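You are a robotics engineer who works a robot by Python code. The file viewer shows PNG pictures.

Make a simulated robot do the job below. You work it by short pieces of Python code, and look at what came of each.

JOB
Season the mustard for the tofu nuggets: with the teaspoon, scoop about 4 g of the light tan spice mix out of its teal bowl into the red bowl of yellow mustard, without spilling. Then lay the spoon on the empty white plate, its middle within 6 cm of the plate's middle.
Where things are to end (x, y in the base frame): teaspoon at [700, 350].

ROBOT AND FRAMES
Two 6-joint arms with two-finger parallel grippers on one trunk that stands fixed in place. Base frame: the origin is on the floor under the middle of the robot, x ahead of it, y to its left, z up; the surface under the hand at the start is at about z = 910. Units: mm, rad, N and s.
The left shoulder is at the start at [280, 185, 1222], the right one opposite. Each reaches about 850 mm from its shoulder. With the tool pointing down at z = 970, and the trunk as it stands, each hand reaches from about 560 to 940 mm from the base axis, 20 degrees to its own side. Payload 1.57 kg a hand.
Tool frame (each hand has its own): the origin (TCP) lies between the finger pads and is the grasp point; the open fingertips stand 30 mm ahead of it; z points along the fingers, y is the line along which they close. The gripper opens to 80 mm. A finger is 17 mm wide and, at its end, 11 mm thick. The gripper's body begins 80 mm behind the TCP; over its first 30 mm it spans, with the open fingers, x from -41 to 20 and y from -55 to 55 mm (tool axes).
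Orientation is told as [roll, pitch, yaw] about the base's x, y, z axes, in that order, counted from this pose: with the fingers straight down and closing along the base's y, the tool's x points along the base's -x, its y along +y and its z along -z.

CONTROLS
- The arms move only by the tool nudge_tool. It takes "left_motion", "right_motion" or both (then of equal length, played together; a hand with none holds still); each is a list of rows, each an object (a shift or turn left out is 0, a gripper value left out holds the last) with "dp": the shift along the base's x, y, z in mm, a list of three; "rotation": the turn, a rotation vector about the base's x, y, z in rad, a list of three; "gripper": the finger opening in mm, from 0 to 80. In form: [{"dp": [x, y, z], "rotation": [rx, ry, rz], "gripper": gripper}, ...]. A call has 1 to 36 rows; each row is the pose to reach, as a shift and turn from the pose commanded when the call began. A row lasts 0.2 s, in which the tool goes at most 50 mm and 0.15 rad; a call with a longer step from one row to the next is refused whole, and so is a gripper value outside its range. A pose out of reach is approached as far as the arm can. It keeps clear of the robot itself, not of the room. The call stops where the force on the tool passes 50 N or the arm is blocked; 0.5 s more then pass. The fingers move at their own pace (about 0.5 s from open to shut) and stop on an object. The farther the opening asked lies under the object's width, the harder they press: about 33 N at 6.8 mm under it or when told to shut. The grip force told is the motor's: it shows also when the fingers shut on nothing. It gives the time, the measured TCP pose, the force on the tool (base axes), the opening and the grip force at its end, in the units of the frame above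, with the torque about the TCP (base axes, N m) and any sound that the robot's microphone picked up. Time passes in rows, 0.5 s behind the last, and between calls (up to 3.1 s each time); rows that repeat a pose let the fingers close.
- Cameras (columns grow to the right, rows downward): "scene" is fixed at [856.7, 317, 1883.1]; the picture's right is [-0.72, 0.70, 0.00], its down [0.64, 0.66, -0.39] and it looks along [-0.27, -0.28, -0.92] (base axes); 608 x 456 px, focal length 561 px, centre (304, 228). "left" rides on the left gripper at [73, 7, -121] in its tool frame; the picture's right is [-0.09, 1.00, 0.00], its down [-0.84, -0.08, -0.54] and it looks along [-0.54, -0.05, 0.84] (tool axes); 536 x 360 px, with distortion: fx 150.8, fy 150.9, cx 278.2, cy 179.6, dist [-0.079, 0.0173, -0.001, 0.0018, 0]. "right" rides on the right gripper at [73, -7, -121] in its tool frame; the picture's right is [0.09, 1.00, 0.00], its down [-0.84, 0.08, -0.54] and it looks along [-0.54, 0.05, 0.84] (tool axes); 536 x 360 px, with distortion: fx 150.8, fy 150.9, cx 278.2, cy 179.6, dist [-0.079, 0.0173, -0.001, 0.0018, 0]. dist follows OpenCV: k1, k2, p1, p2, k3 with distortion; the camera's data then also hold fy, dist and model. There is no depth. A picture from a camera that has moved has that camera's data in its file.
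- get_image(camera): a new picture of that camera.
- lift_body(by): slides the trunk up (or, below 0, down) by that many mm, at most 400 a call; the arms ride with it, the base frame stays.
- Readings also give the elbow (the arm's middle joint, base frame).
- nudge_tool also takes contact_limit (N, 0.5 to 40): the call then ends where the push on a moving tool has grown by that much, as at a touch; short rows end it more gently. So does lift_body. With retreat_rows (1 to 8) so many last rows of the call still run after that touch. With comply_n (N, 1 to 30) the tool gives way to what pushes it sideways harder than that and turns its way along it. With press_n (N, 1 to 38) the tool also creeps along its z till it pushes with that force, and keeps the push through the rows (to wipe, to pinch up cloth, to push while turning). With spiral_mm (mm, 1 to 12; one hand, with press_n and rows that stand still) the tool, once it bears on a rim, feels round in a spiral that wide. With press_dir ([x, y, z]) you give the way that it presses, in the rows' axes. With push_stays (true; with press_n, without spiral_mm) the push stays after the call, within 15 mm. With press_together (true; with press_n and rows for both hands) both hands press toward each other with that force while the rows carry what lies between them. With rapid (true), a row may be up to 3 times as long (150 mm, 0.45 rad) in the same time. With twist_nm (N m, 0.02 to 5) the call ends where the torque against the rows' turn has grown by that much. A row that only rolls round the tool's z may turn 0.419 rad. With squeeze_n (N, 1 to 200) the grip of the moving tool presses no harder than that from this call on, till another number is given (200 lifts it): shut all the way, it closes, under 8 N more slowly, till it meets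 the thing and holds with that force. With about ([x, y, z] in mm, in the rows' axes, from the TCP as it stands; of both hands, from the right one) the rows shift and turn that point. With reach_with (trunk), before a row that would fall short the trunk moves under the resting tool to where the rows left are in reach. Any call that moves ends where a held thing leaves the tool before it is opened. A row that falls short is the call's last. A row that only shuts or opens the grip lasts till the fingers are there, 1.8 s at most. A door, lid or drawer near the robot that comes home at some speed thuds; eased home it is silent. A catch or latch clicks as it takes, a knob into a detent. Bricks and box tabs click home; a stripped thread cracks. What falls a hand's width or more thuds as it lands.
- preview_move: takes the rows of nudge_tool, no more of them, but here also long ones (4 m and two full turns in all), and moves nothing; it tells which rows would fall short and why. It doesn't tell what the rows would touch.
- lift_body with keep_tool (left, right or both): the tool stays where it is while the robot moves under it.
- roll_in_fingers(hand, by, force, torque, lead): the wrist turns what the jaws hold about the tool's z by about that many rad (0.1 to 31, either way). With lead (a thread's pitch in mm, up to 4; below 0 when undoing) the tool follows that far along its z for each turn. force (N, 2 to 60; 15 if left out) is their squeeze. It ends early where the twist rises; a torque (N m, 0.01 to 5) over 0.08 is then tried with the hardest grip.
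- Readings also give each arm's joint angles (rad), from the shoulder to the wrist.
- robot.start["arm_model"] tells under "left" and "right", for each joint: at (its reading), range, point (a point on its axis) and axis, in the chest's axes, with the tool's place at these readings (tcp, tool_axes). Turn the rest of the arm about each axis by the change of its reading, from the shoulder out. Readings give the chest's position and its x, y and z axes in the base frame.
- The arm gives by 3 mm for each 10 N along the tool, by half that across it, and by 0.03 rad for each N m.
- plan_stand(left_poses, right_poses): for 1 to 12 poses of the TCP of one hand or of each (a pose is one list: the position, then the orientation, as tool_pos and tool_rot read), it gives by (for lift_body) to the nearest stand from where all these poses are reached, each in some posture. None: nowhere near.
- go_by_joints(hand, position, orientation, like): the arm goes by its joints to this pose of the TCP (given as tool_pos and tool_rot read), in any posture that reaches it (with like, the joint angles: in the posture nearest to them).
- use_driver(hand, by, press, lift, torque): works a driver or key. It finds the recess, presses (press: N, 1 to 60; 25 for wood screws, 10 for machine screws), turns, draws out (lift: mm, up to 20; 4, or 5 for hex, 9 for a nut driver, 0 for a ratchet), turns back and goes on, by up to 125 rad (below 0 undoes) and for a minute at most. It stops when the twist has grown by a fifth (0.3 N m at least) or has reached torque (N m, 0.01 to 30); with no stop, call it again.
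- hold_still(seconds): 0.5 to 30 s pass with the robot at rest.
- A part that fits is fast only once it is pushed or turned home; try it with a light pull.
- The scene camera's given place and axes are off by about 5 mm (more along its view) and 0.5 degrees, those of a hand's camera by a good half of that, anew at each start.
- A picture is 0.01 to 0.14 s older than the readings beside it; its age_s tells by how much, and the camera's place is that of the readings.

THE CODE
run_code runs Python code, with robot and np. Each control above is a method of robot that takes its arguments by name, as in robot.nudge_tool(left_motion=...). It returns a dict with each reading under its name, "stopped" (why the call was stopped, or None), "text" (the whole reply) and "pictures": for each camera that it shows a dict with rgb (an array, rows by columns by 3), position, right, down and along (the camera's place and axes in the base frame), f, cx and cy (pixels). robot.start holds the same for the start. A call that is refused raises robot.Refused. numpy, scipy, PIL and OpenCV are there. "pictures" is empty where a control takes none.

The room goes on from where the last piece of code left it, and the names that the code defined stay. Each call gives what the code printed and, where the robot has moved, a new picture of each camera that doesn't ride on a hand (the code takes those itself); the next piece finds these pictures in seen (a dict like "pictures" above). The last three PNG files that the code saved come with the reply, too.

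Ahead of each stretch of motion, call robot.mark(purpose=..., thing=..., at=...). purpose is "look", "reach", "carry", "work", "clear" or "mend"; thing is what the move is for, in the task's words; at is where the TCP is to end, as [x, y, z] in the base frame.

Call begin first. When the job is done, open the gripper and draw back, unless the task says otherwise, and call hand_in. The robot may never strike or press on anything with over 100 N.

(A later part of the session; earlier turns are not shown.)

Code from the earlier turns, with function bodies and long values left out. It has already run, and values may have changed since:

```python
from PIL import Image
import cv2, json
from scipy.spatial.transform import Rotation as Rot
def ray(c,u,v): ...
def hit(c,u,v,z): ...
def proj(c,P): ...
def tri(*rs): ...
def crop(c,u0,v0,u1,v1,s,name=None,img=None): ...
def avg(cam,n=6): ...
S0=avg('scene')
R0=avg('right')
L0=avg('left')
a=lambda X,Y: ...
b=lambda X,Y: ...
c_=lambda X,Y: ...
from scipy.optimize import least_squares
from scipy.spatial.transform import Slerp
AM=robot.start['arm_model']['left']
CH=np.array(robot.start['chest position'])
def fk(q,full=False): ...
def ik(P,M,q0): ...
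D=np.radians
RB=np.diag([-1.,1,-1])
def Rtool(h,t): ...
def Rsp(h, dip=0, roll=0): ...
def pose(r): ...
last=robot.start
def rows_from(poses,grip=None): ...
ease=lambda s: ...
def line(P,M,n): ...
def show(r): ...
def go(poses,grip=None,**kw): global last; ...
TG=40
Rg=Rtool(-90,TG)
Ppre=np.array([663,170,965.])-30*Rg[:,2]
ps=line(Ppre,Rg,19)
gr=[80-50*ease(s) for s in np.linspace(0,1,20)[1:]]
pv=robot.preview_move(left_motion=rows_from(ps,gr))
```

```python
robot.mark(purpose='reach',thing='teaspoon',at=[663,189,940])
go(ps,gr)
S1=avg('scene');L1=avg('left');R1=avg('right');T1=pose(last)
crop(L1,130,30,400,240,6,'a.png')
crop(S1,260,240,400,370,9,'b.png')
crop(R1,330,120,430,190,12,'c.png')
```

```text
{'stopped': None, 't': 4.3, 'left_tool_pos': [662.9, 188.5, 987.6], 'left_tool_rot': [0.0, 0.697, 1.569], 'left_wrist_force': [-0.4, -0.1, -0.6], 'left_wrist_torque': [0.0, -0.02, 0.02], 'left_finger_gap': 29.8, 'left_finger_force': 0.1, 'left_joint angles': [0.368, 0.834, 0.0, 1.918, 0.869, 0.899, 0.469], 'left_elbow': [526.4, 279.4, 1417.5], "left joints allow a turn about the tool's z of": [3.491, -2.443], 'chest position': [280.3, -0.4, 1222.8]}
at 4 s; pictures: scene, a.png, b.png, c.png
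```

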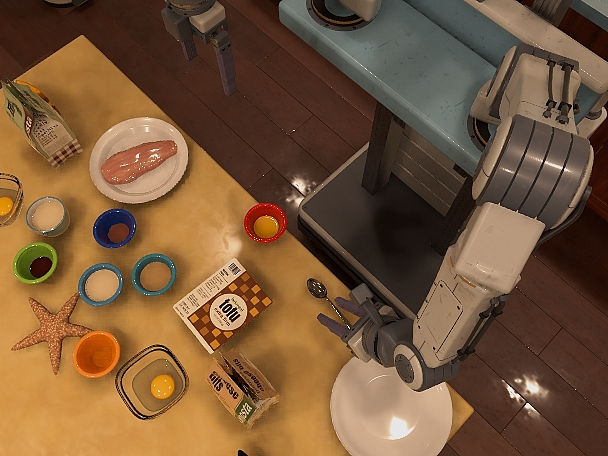

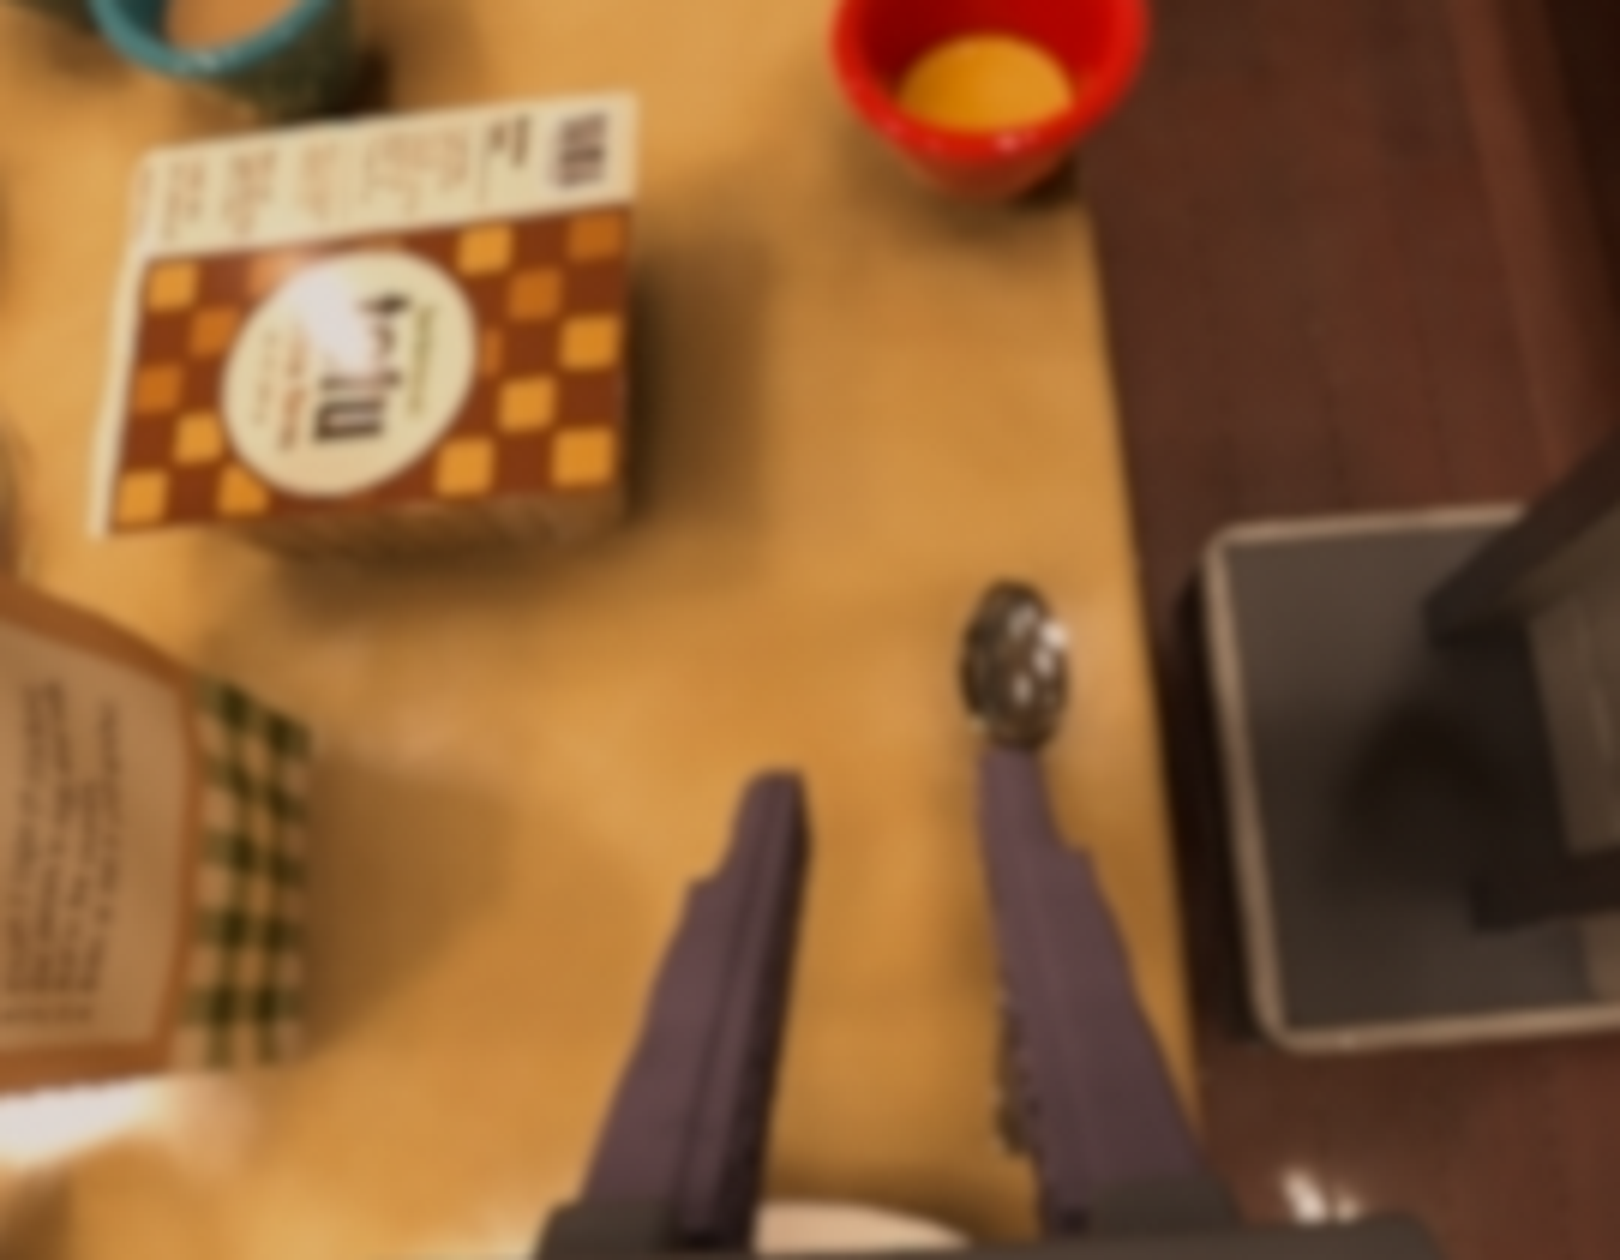

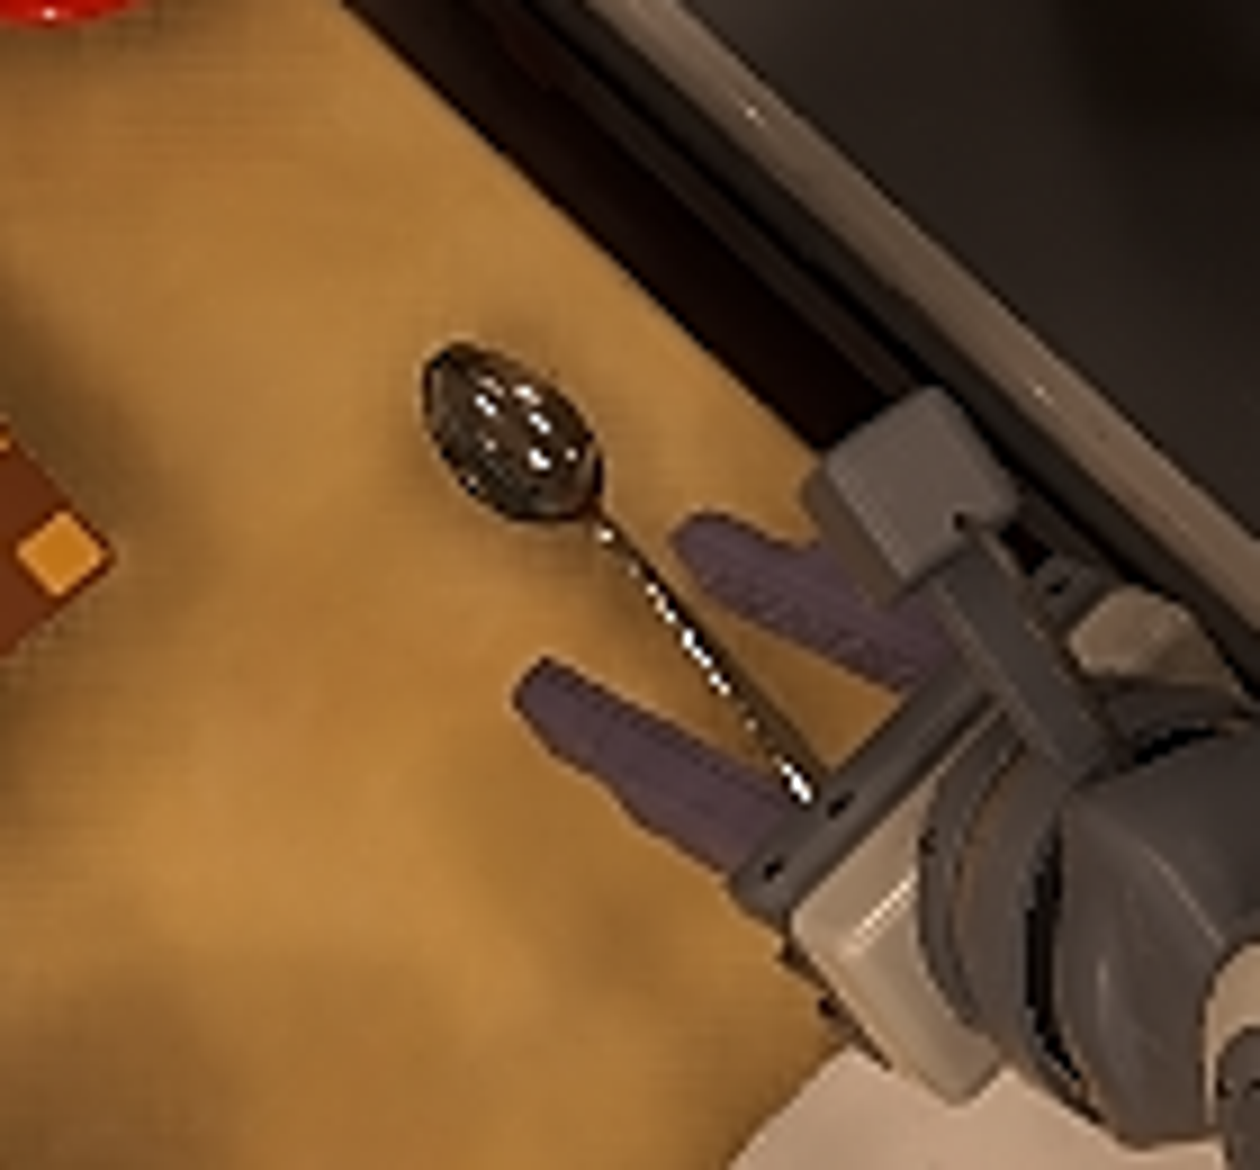

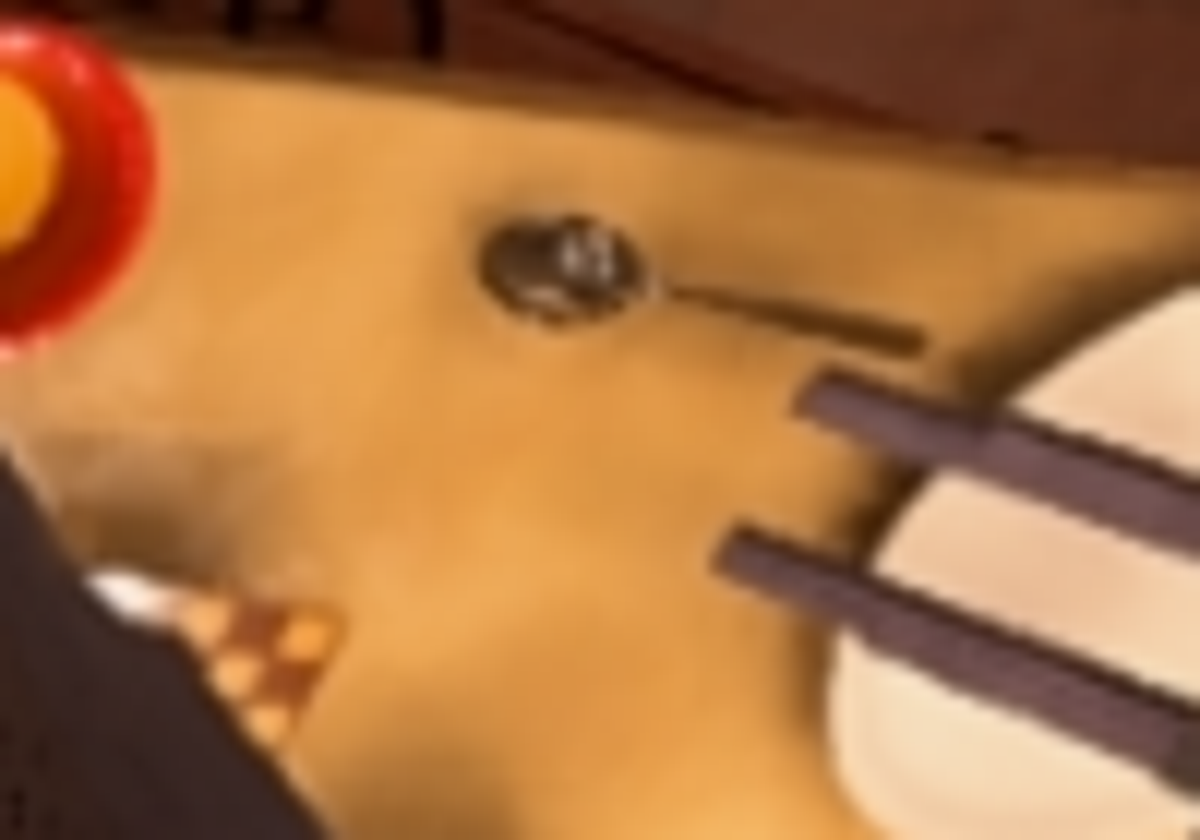

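```python
print(last['text'])
la=lambda X,Y:(130+X/6,30+Y/6)
sb=lambda X,Y:(260+X/9,240+Y/9)
rc=lambda X,Y:(330+X/12,120+Y/12)
print('tip',tri(ray(S1,*sb(438,347)),ray(R1,*rc(478,257)),ray(L1,*la(1012,579))))
print('bowlc',tri(ray(S1,*sb(511,433)),ray(R1,*rc(560,270)),ray(L1,*la(1015,665))))
print('neck',tri(ray(S1,*sb(588,510)),ray(R1,*rc(645,283))))
print('end',tri(ray(L1,*la(1022,1153)),ray(R1,*rc(925,345))))
for p in [(438,347),(588,510),(690,640),(805,785)]: print(hit(S1,*sb(*p),918))
P,M=T1
for s in(-1,1):
    Q=P+M@[0,s*20,30];print(Q,(proj(S1,Q)-[260,240])*9,(proj(R1,Q)-[330,120])*12,(proj(L1,Q)-[130,30])*6)
d=np.abs(S1['rgb'].astype(int)-S0['rgb']).max(2)
Image.fromarray(np.clip(d*3,0,255).astype(np.uint8)).resize((1216,912)).save('a.png')
crop(L1,0,0,536,360,3,'b.png')
crop(L1,100,0,340,130,7,'c.png')
```

```text
t: 4.3
left_tool_pos: [662.9, 188.5, 987.6]
left_tool_rot: [0.0, 0.697, 1.569]
left_wrist_force: [-0.4, -0.1, -0.6]
left_wrist_torque: [0.0, -0.02, 0.02]
left_finger_gap: 29.8
left_finger_force: 0.1
left_joint angles: [0.368, 0.834, 0.0, 1.918, 0.869, 0.899, 0.469]
left_elbow: [526.4, 279.4, 1417.5]
right_tool_pos: [583.9, -172.2, 1231.2]
right_tool_rot: [-0.001, 0.002, 0.0]
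right_wrist_force: [-0.5, -0.2, -0.1]
right_wrist_torque: [-0.03, 0.02, 0.01]
right_finger_gap: 80.1
right_finger_force: 0.2
right_joint angles: [-0.04, -0.028, 0.0, 2.047, 0.0, 1.122, 0.038]
right_elbow: [307.7, -183.7, 1549.6]
left joints allow a turn about the tool's z of: [3.491, -2.443]
trunk travel left (down, up): [-817.0, 173.0]
chest position: [280.3, -0.4, 1222.8]
chest axes: [[1.0, 0.0, -0.0001], [0.0, 1.0, 0.0], [0.0001, 0.0, 1.0]]
tip (array([630.32, 104.38, 919.31]), [6.2, 4.1, 3.8])
bowlc (array([631.77, 126.97, 919.89]), [6.2, 4.6, 3.4])
neck (array([631.51, 146.53, 926.12]), [5.1, 5.1])
end (array([639.36, 244.06, 914.35]), [1.7, 1.7])
[631.84  98.11 918.  ]
[634.22 142.83 918.  ]
[638.53 175.27 918.  ]
[643.08 210.83 918.  ]
[682.87 169.21 964.6 ] [[511.89 715.93]] [[707.05 556.59]] [[780.72 799.8 ]]
[642.87 169.28 964.6 ] [[664.05 569.42]] [[784.13 409.49]] [[998.78 781.59]]
at 4 s; pictures: a.png, b.png, c.png
```

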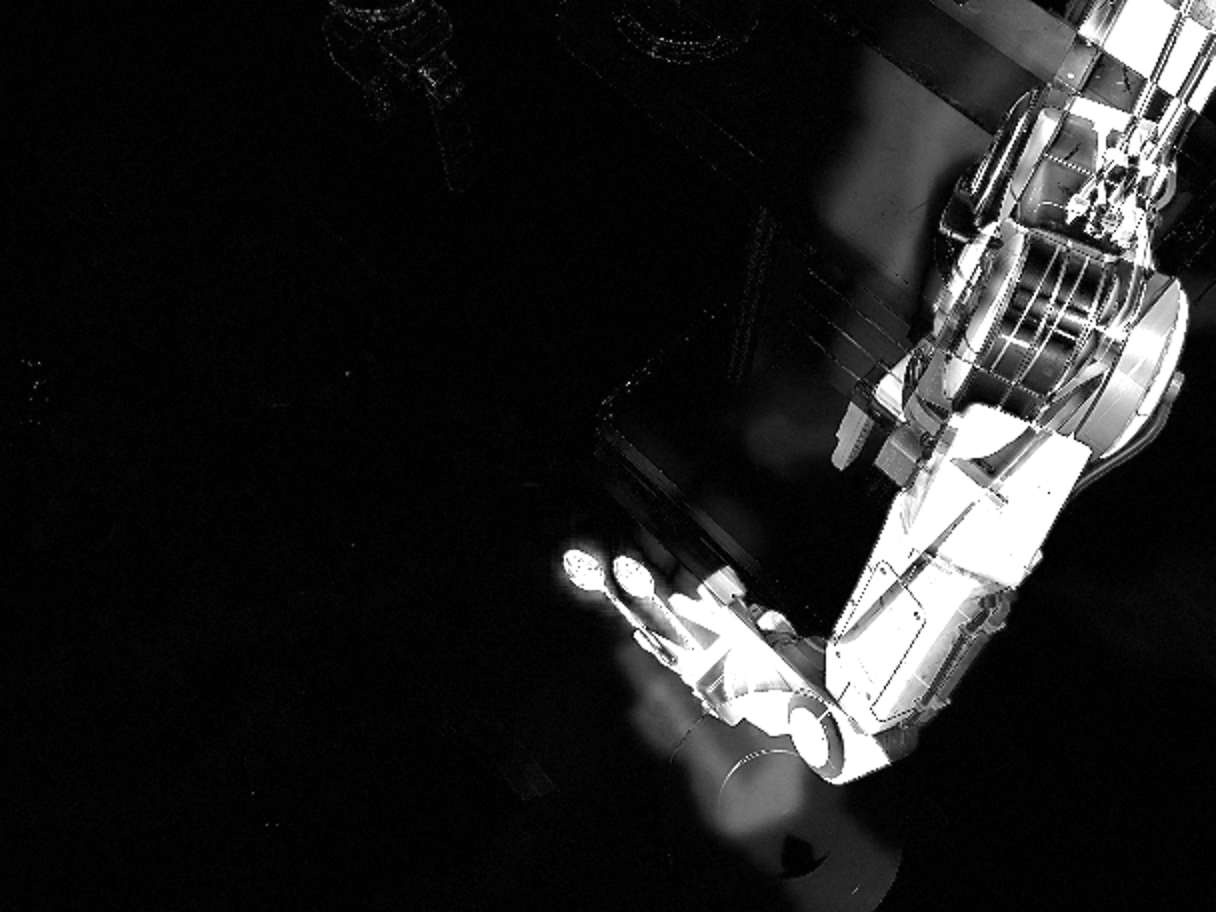

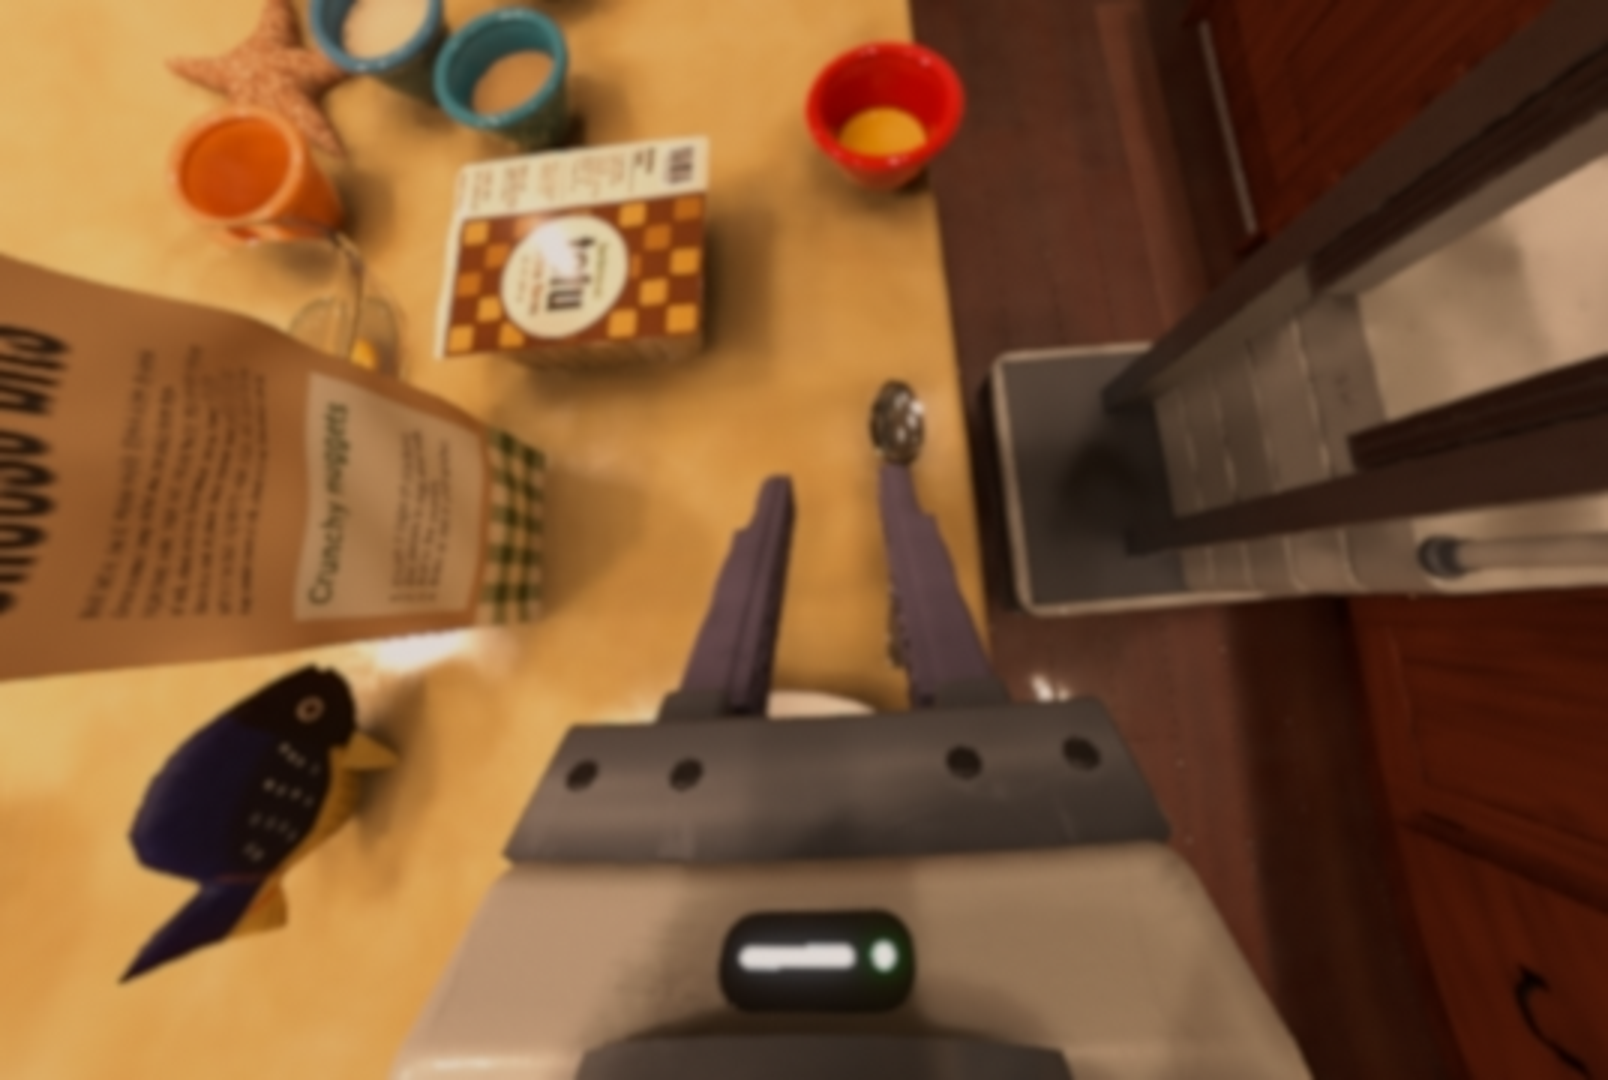

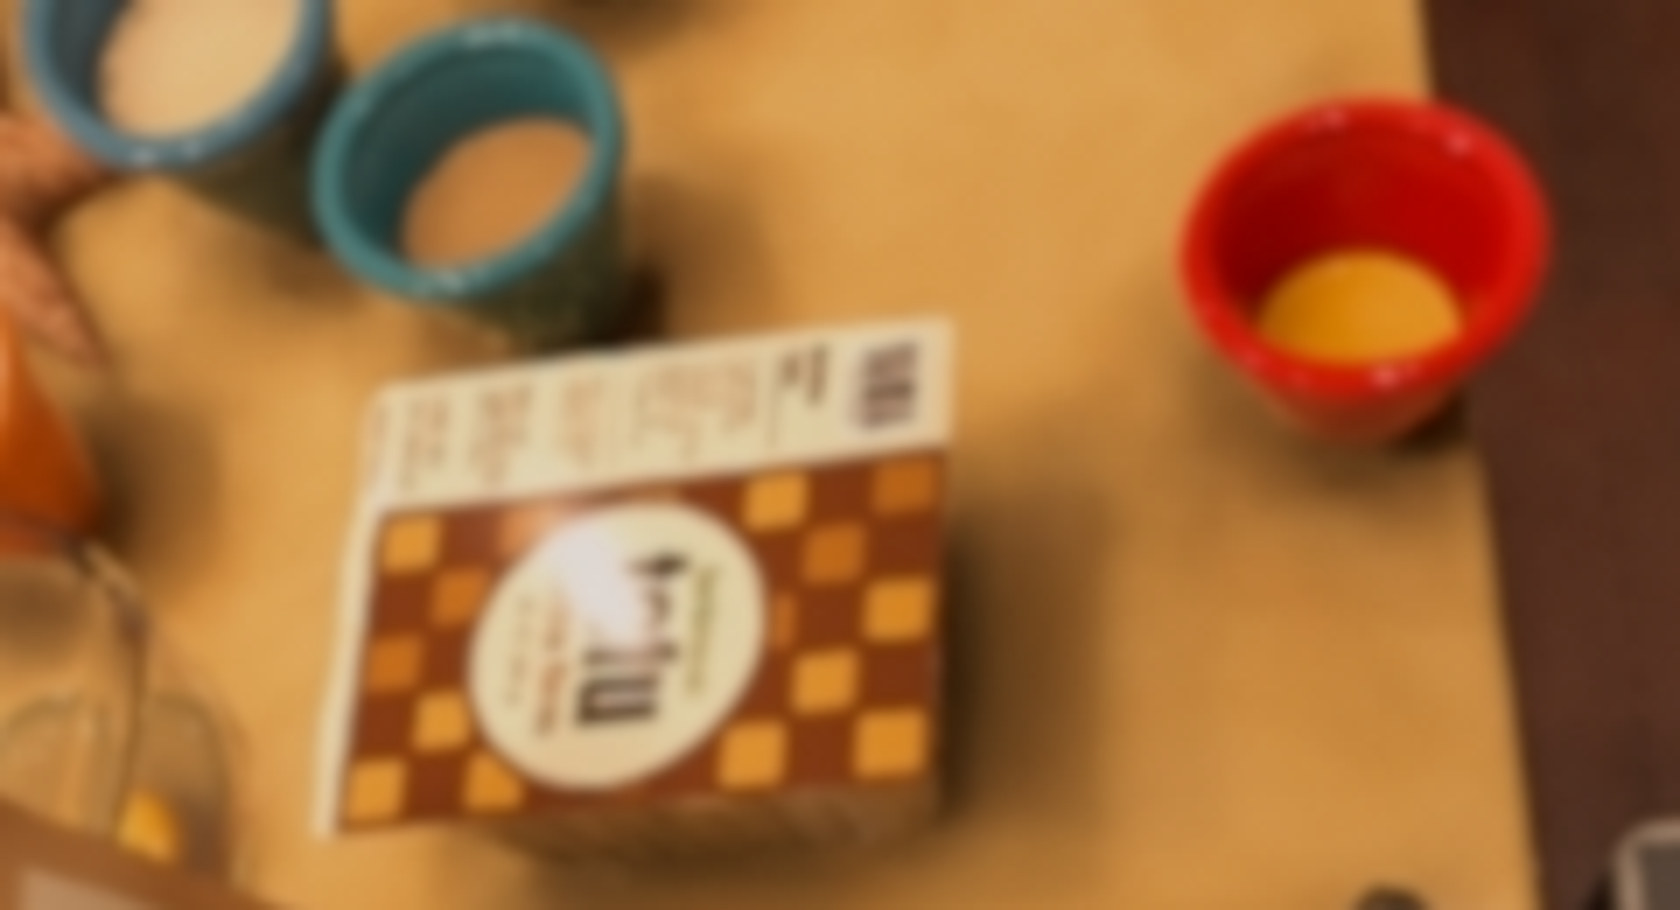

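```python
from scipy.ndimage import map_coordinates, gaussian_filter1d
lc=lambda X,Y:(100+X/7,Y/7)
def edgepts(c,init,n=36,w=1.6,keep=None):
    (cx,cy),(A,B),ang=cv2.fitEllipse(np.array(init,np.float32));ang=D(ang)
    Rm=np.array([[np.cos(ang),-np.sin(ang)],[np.sin(ang),np.cos(ang)]]);out=[]
    im=c['rgb'].astype(float)
    for t in np.linspace(0,2*np.pi,n,endpoint=False):
        p=np.array([cx,cy])+Rm@[A/2*np.cos(t),B/2*np.sin(t)];nn=Rm@[np.cos(t)/A,np.sin(t)/B];nn/=np.linalg.norm(nn)
        if keep and not keep(p): continue
        s=np.linspace(-w-1,w+1,53);X=p[0]+s*nn[0]-.5;Y=p[1]+s*nn[1]-.5
        v=np.array([map_coordinates(im[...,k],[Y,X],order=3,mode='nearest') for k in range(3)])
        g=np.linalg.norm(gaussian_filter1d(v,3,axis=1,order=1),axis=0);g[abs(s)>w]=0
        out.append(p+s[g.argmax()]*nn)
    return np.array(out)
E={}
E['teal','S']=(S0,edgepts(S0,[b(*p) for p in [(92,690),(451,665),(290,506),(250,851),(145,570),(400,785)]]))
E['red','S']=(S0,edgepts(S0,[b(*p) for p in [(991,265),(1335,260),(1165,102),(1160,423),(1042,150),(1285,375)]]))
E['teal','R']=(R0,edgepts(R0,[c_(*p) for p in [(125,845),(357,828),(245,750),(235,927),(160,783),(325,897)]],w=1.0))
E['red','R']=(R0,edgepts(R0,[c_(*p) for p in [(440,290),(732,235),(615,116),(560,407),(490,170),(685,350)]]))
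E['teal','L']=(L1,edgepts(L1,[lc(*p) for p in [(312,190),(500,17),(626,130),(440,303),(370,80),(590,50),(345,265)]],keep=lambda p:not(p[0]>lc(420,0)[0] and p[1]>lc(0,150)[1])))
E['red','L']=(L1,edgepts(L1,[lc(*p) for p in [(1180,260),(1370,96),(1551,235),(1350,402),(1230,155),(1500,140),(1225,358)]],keep=lambda p:p[1]<lc(0,335)[1]))
E['spice','S']=(S0,edgepts(S0,[b(*p) for p in [(161,705),(295,574),(409,680),(275,809),(200,615),(375,600)]],keep=lambda p:p[1]<b(0,760)[1] and p[0]+p[1]<sum(b(409,690))))
E['spice','R']=(R0,edgepts(R0,[c_(*p) for p in [(158,832),(316,822),(235,891),(240,775),(180,872),(295,868)]],w=1,keep=lambda p:p[1]>c_(0,812)[1]))
E['spice','L']=(L1,edgepts(L1,[lc(*p) for p in [(402,235),(430,175),(480,133),(540,118),(588,135),(560,235),(460,275)]],keep=lambda p:p[0]+p[1]*1.3<lc(500,0)[0]+lc(0,190)[1]*1.3))
E['must','S']=(S0,edgepts(S0,[b(*p) for p in [(1071,297),(1270,297),(1170,204),(1170,387),(1100,232),(1100,362)]],keep=lambda p:p[1]<b(0,370)[1]))
E['must','R']=(R0,edgepts(R0,[c_(*p) for p in [(480,255),(650,230),(580,158),(550,323),(510,185),(622,295)]]))
E['must','L']=(L1,edgepts(L1,[lc(*p) for p in [(1258,330),(1295,273),(1365,248),(1430,272),(1462,325),(1360,420)]],keep=lambda p:p[1]<lc(0,320)[1]))
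from PIL import ImageDraw
def over(c,box,s,pts,name,col='lime'):
    im=crop(c,*box,s);d=ImageDraw.Draw(im)
    for p in pts:
        x,y=(p[0]-box[0])*s,(p[1]-box[1])*s;d.ellipse([x-2,y-2,x+2,y+2],fill=col)
    if name: im.save(name)
    return im
over(S0,(120,190,300,310),7,np.vstack([E[k][1] for k in E if k[1]=='S']),'a.png')
over(R0,(270,110,410,215),8,np.vstack([E[k][1] for k in E if k[1]=='R']),'b.png')
over(L1,(100,0,340,130),6,np.vstack([E[k][1] for k in E if k[1]=='L']),'c.png')
```

```text
at 4 s; pictures: a.png, b.png, c.png
```

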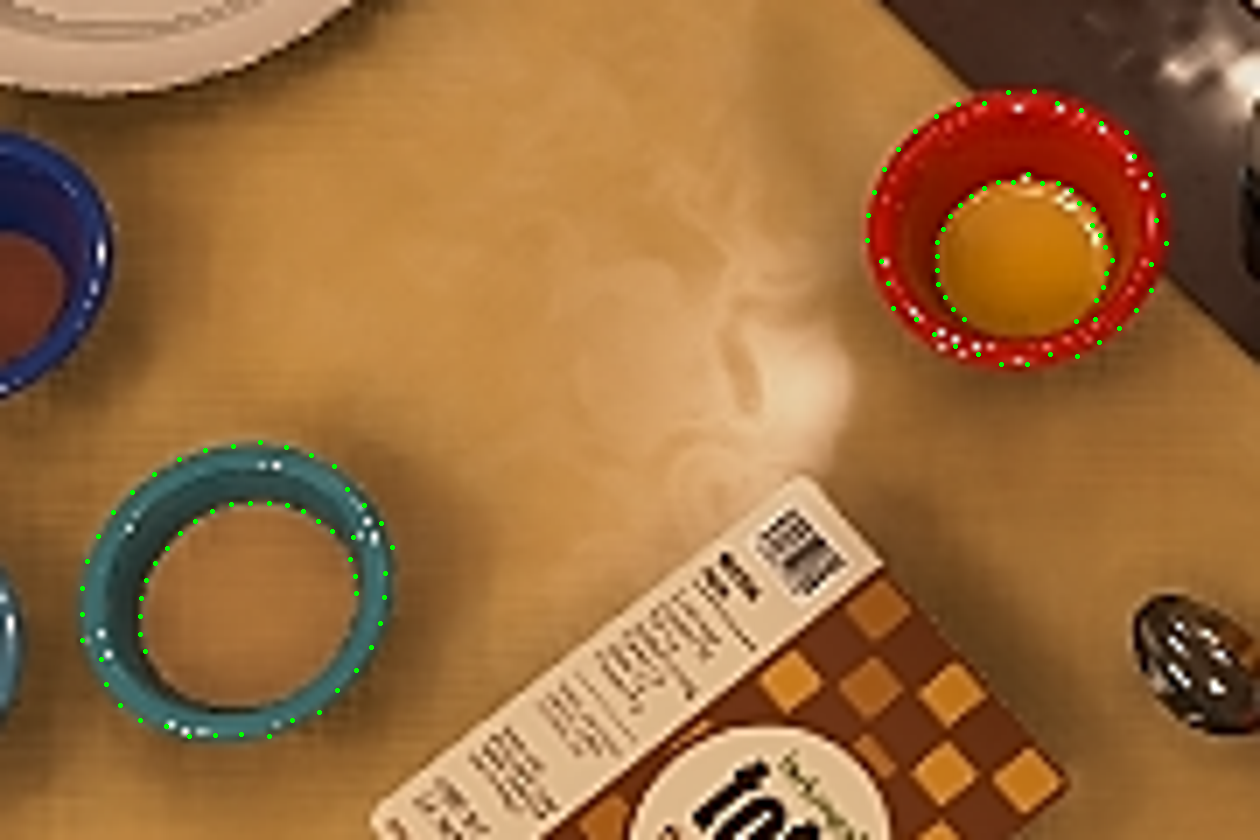

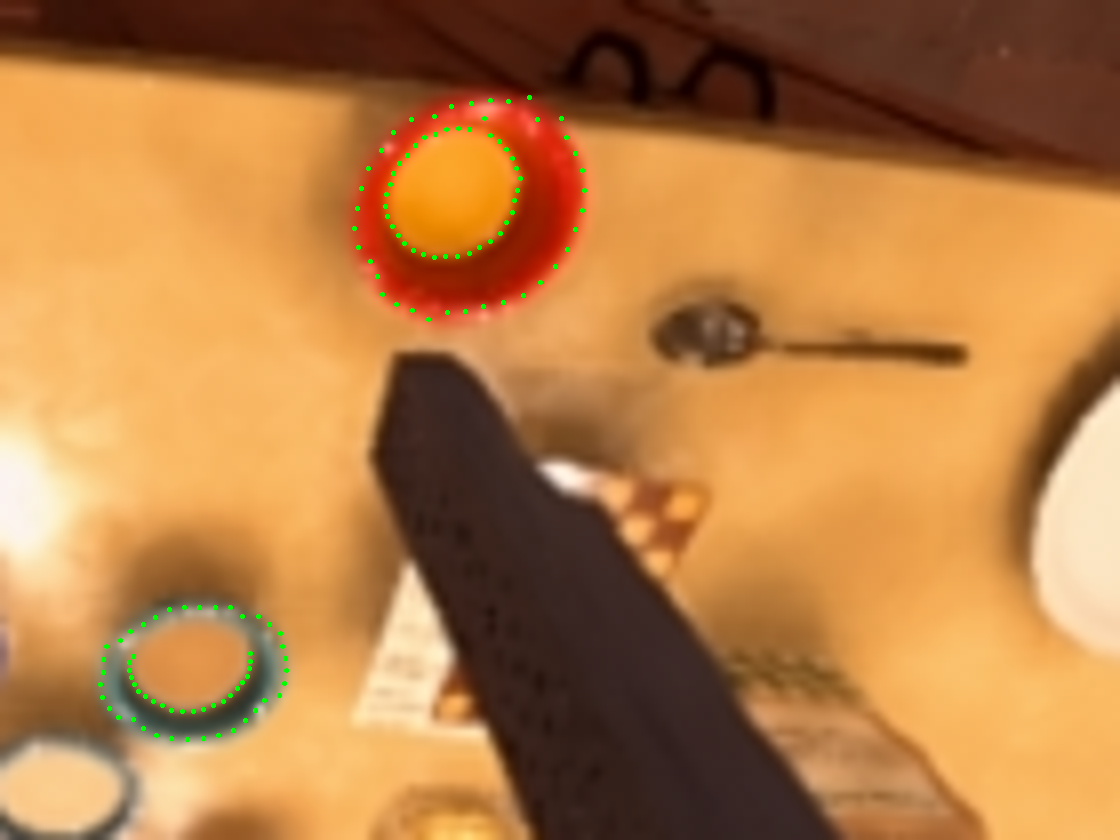

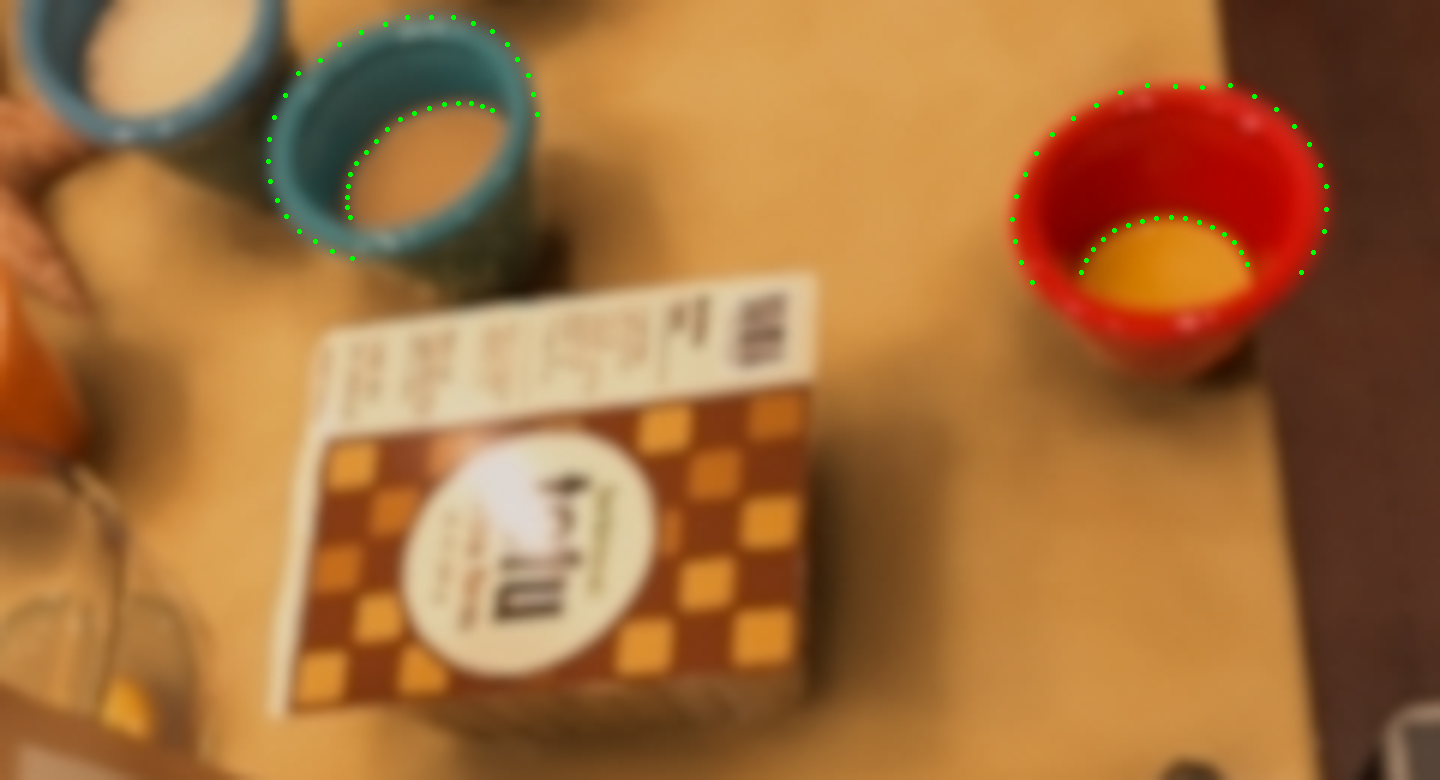

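```python
def axes(c):
    A=np.c_[c['right'],c['down'],c['along']].astype(float);u,_,vt=np.linalg.svd(A);return u@vt
def corr(c,x):
    A=axes(c);q=dict(c);q['position']=np.array(c['position'])+A@x[:3];B=A@Rot.from_rotvec(x[3:6]/1000).as_matrix()
    q['right'],q['down'],q['along']=B.T;return q
def camdirs(c,uv):
    uv=np.atleast_2d(np.array(uv,float))
    if 'dist' in c:
        K=np.array([[c['f'],0,c['cx']],[0,c['fy'],c['cy']],[0,0,1]])
        xy=cv2.undistortPointsIter(uv[:,None,:].copy(),K,np.array(c['dist'],float),None,None,(3,100,1e-9))[:,0]
    else: xy=(uv-[c['cx'],c['cy']])/c['f']
    d=np.c_[xy,np.ones(len(xy))];return d/np.linalg.norm(d,axis=1)[:,None]
t3=lambda u,v:(u/3,v/3)
PT={
'tofuA':[('S',S0,b(917,538)),('L',L1,lc(953,314))],
'tofuB':[('S',S0,b(1226,895)),('L',L1,lc(936,776)),('R',R0,c_(888,607))],
'tofuC':[('S',S0,t3(635,1062)),('L',L1,lc(311,840))],
'tofuD':[('S',S0,b(417,926)),('L',L1,lc(372,385)),('R',R0,c_(438,904))],
'sq1':[('S',S0,b(1173,893)),('L',L1,lc(890,741)),('R',R0,c_(856,624))],
'sq2':[('S',S0,b(903,780)),('L',L1,lc(776,501))],
'sq3':[('S',S0,b(1086,793)),('L',L1,lc(897,609))],
'sq4':[('S',S0,b(1079,884)),('L',L1,lc(825,681)),('R',R0,c_(793,662))],
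'corner':[('S',S0,t3(1422,1228)),('R',R0,t3(1406,427)),('L',L0,t3(1041,403))],
'corner2':[('S',S0,t3(246,103)),('R',R0,t3(320,319)),('L',L0,t3(38,497))],
'tip0':[('S',S0,a(160,192)),('R',R0,c_(812,418)),('L',L0,t3(662,501))],
'end0':[('S',S0,a(818,866)),('R',R0,c_(1211,443)),('L',L0,t3(790,487))],
'neck0':[('S',S0,a(372,398)),('R',R0,c_(952,428))],
'tip':[('S',S1,sb(438,347)),('R',R1,rc(478,257)),('L',L1,la(1012,579))],
'bowlc':[('S',S1,sb(511,433)),('R',R1,rc(560,270)),('L',L1,la(1015,665))],
'neck':[('S',S1,sb(588,510)),('R',R1,rc(645,283))],
'end':[('L',L1,la(1022,1153)),('R',R1,rc(925,345))],
}
# fingertip end faces: (cam, picture, uv, tool pose, side, gap, x offset flag)
FT=[('S',S1,sb(530,677),T1,-1,29.8,0),('S',S1,sb(685,527),T1,1,29.8,0),('R',R1,rc(726,546),T1,-1,29.8,0),('R',R1,rc(808,388),T1,1,29.8,0),
    ('L',L1,la(778,770),T1,-1,29.8,1),('L',L1,la(1008,750),T1,1,29.8,1)]
FT=[f[:6]+(1,) if f[0]=='S' else f for f in FT]
def bundle(verbose=True,tablez=(910,3)):
    names=list(PT);ED={k:camdirs(c,p) for k,(c,p) in E.items()}
    x0=np.r_[np.zeros(18),[828,-88,955,36,622,-25,955,36,935,28,922,23],[4,5],np.concatenate([tri(*[ray(c,*uv) for _,c,uv in PT[n]])[0] for n in names])]
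    ci={'S':0,'L':6,'R':12}
    def f(x,rep=False):
        r=[];cc={}
        def C(k,c):
            if id(c) not in cc: cc[id(c)]=corr(c,x[ci[k[0]]:ci[k[0]]+6])
            return cc[id(c)]
        for i,n in enumerate(names):
            for k,c,uv in PT[n]:
                e=(proj(C(k,c),x[32+3*i:35+3*i])[0]-uv);r+=list(e/.5)
                if rep and abs(e).max()>.8: print('  res',n,k,e)
            if n.startswith('corner'): r.append((x[34+3*i]-tablez[0])/tablez[1])
        tz=[x[34+3*i] for i,n in enumerate(names) if n[:2] in('to','sq')];r+=list((np.array(tz)-np.mean(tz))/.5)
        for k,c,uv,(P,M),s,g,fl in FT:
            e=proj(C(k,c),P+M@[fl*x[31],s*(g/2+x[30]),30])[0]-uv;r+=list(e/.8)
            if rep: print('  ft',k,e)
        for (n,k),(c,_) in E.items():
            q=C(k,c);d=ED[n,k]@np.c_[q['right'],q['down'],q['along']].T;o=q['position']
            ctr=x[18:20] if n in('teal','spice') else x[22:24]
            z,R_,tub={'teal':(x[20],x[21],3),'red':(x[24],x[25],3),'spice':(x[26],x[27],0),'must':(x[28],x[29],0)}[n]
            t=(z-o[2])/d[:,2];H=o+d*t[:,None];v=H[:,:2]-ctr;rr=np.linalg.norm(v,axis=1);v/=rr[:,None]
            co=abs(d[:,2])/np.hypot(d[:,2],(d[:,:2]*v).sum(1))
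            e=((rr-R_)*co-tub)*c['f']/t;r+=list(e/1.0)
            if rep: print('  edge',n,k,round(e.mean(),2),round(e.std(),2))
        r+=list(x[:6]/[4,4,7,7,7,7])+list(x[6:12]/[2.5,2.5,3.5,5,5,5])+list(x[12:18]/[2.5,2.5,3.5,5,5,5])+[(x[30]-4)/1.5,(x[31]-5)/1.5]
        return np.array(r)
    s=least_squares(f,x0,loss='soft_l1',f_scale=2);x=s.x
    sd=np.sqrt(np.diag(np.linalg.inv(s.jac.T@s.jac)))
    if verbose:
        f(x,True);print('cams',x[:18].reshape(3,6));print('teal',x[18:22],sd[18:22],'red',x[22:26],'spice',x[26:28],'must',x[28:30],'f',x[30:32])
        for i,n in enumerate(names): print(n,x[32+3*i:35+3*i],sd[32+3*i:35+3*i])
    return x
X=bundle()
```

```text
res corner L [-0.15 -0.81]
  res tip S [5.69 0.79]
  res tip L [-0.31 -0.93]
  res bowlc S [5.94 0.35]
  res neck S [ 1.45 -0.26]
  res neck R [-1.93  2.9 ]
  ft S [-0.53 -0.57]
  ft S [-0.48 -0.58]
  ft R [-0.31 -0.47]
  ft R [-0.37 -0.09]
  ft L [0.29 0.76]
  ft L [-0.03  0.76]
  edge teal S 0.05 0.42
  edge red S -0.08 0.65
  edge teal R -0.25 0.59
  edge red R 0.01 0.44
  edge teal L 0.07 0.18
  edge red L 0.08 0.23
  edge spice S 0.0 0.44
  edge spice R 0.02 0.3
  edge spice L 0.03 0.08
  edge must S -0.11 0.5
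  edge must R 0.09 0.26
  edge must L 0.16 0.23
cams [[-1.92 -0.05 -1.36 -3.55 -4.32  3.41]
 [-0.46 -0.76  0.15  4.94 -5.64  1.65]
 [-0.41  1.52  8.   -4.44  3.38  1.17]]
teal [834.33 -94.85 942.65  35.55] [1.18 1.47 1.44 0.32] red [626.36 -30.39 942.28  35.25] spice [931.55  27.51] must [921.64  23.32] f [5.56 6.91]
tofuA [713.07 -16.33 950.13] [0.93 1.38 1.42]
tofuB [718.46  90.33 949.9 ] [0.78 1.02 1.41]
tofuC [852.09  84.23 949.91] [1.2  1.15 1.42]
tofuD [847.39 -25.04 950.07] [1.24 1.4  1.38]
sq1 [726.76  82.1  950.04] [0.79 1.04 1.41]
sq2 [751.29  23.23 949.95] [0.93 1.24 1.42]
sq3 [725.35  53.12 950.03] [0.83 1.14 1.43]
sq4 [740.06  66.81 950.  ] [0.83 1.07 1.4 ]
corner [601.94 447.11 909.95] [1.32 1.4  1.97]
corner2 [ 599.48 -659.87  909.82] [2.39 5.23 2.42]
tip0 [669.37  61.28 919.  ] [0.97 1.23 2.2 ]
end0 [669.34 200.35 912.09] [0.91 1.01 2.09]
neck0 [668.91 106.46 920.42] [0.98 1.18 2.43]
tip [633.17 104.68 918.82] [0.82 1.35 2.3 ]
bowlc [634.65 127.36 919.51] [0.79 1.21 2.3 ]
neck [641.88 144.35 928.38] [2.45 1.86 6.97]
end [642.74 240.98 916.72] [0.82 1.36 2.91]
at 4 s; pictures: none, as the robot has not moved
```

```python
ims=[]
for i in range(3):
    p=robot.get_image(camera='scene')['pictures']['scene'];print(p['age_s']);ims.append(crop(p,290,260,370,340,6))
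W=Image.new('RGB',(480*4,480))
for i,im in enumerate([crop(S1,290,260,370,340,6)]+ims): W.paste(im,(480*i,0))
W.save('a.png')
L2=avg('left');R2=avg('right');print(L2['age_s'],R2['age_s'],S1['age_s'],L1['age_s'],R1['age_s'])
crop(L2,130,30,400,240,6,'b.png');crop(R2,330,120,430,190,12,'c.png')
```

```text
0.11
0.11
0.11
0.04 0.051 0.11 0.04 0.051
at 4 s; pictures: a.png, b.png, c.png
```

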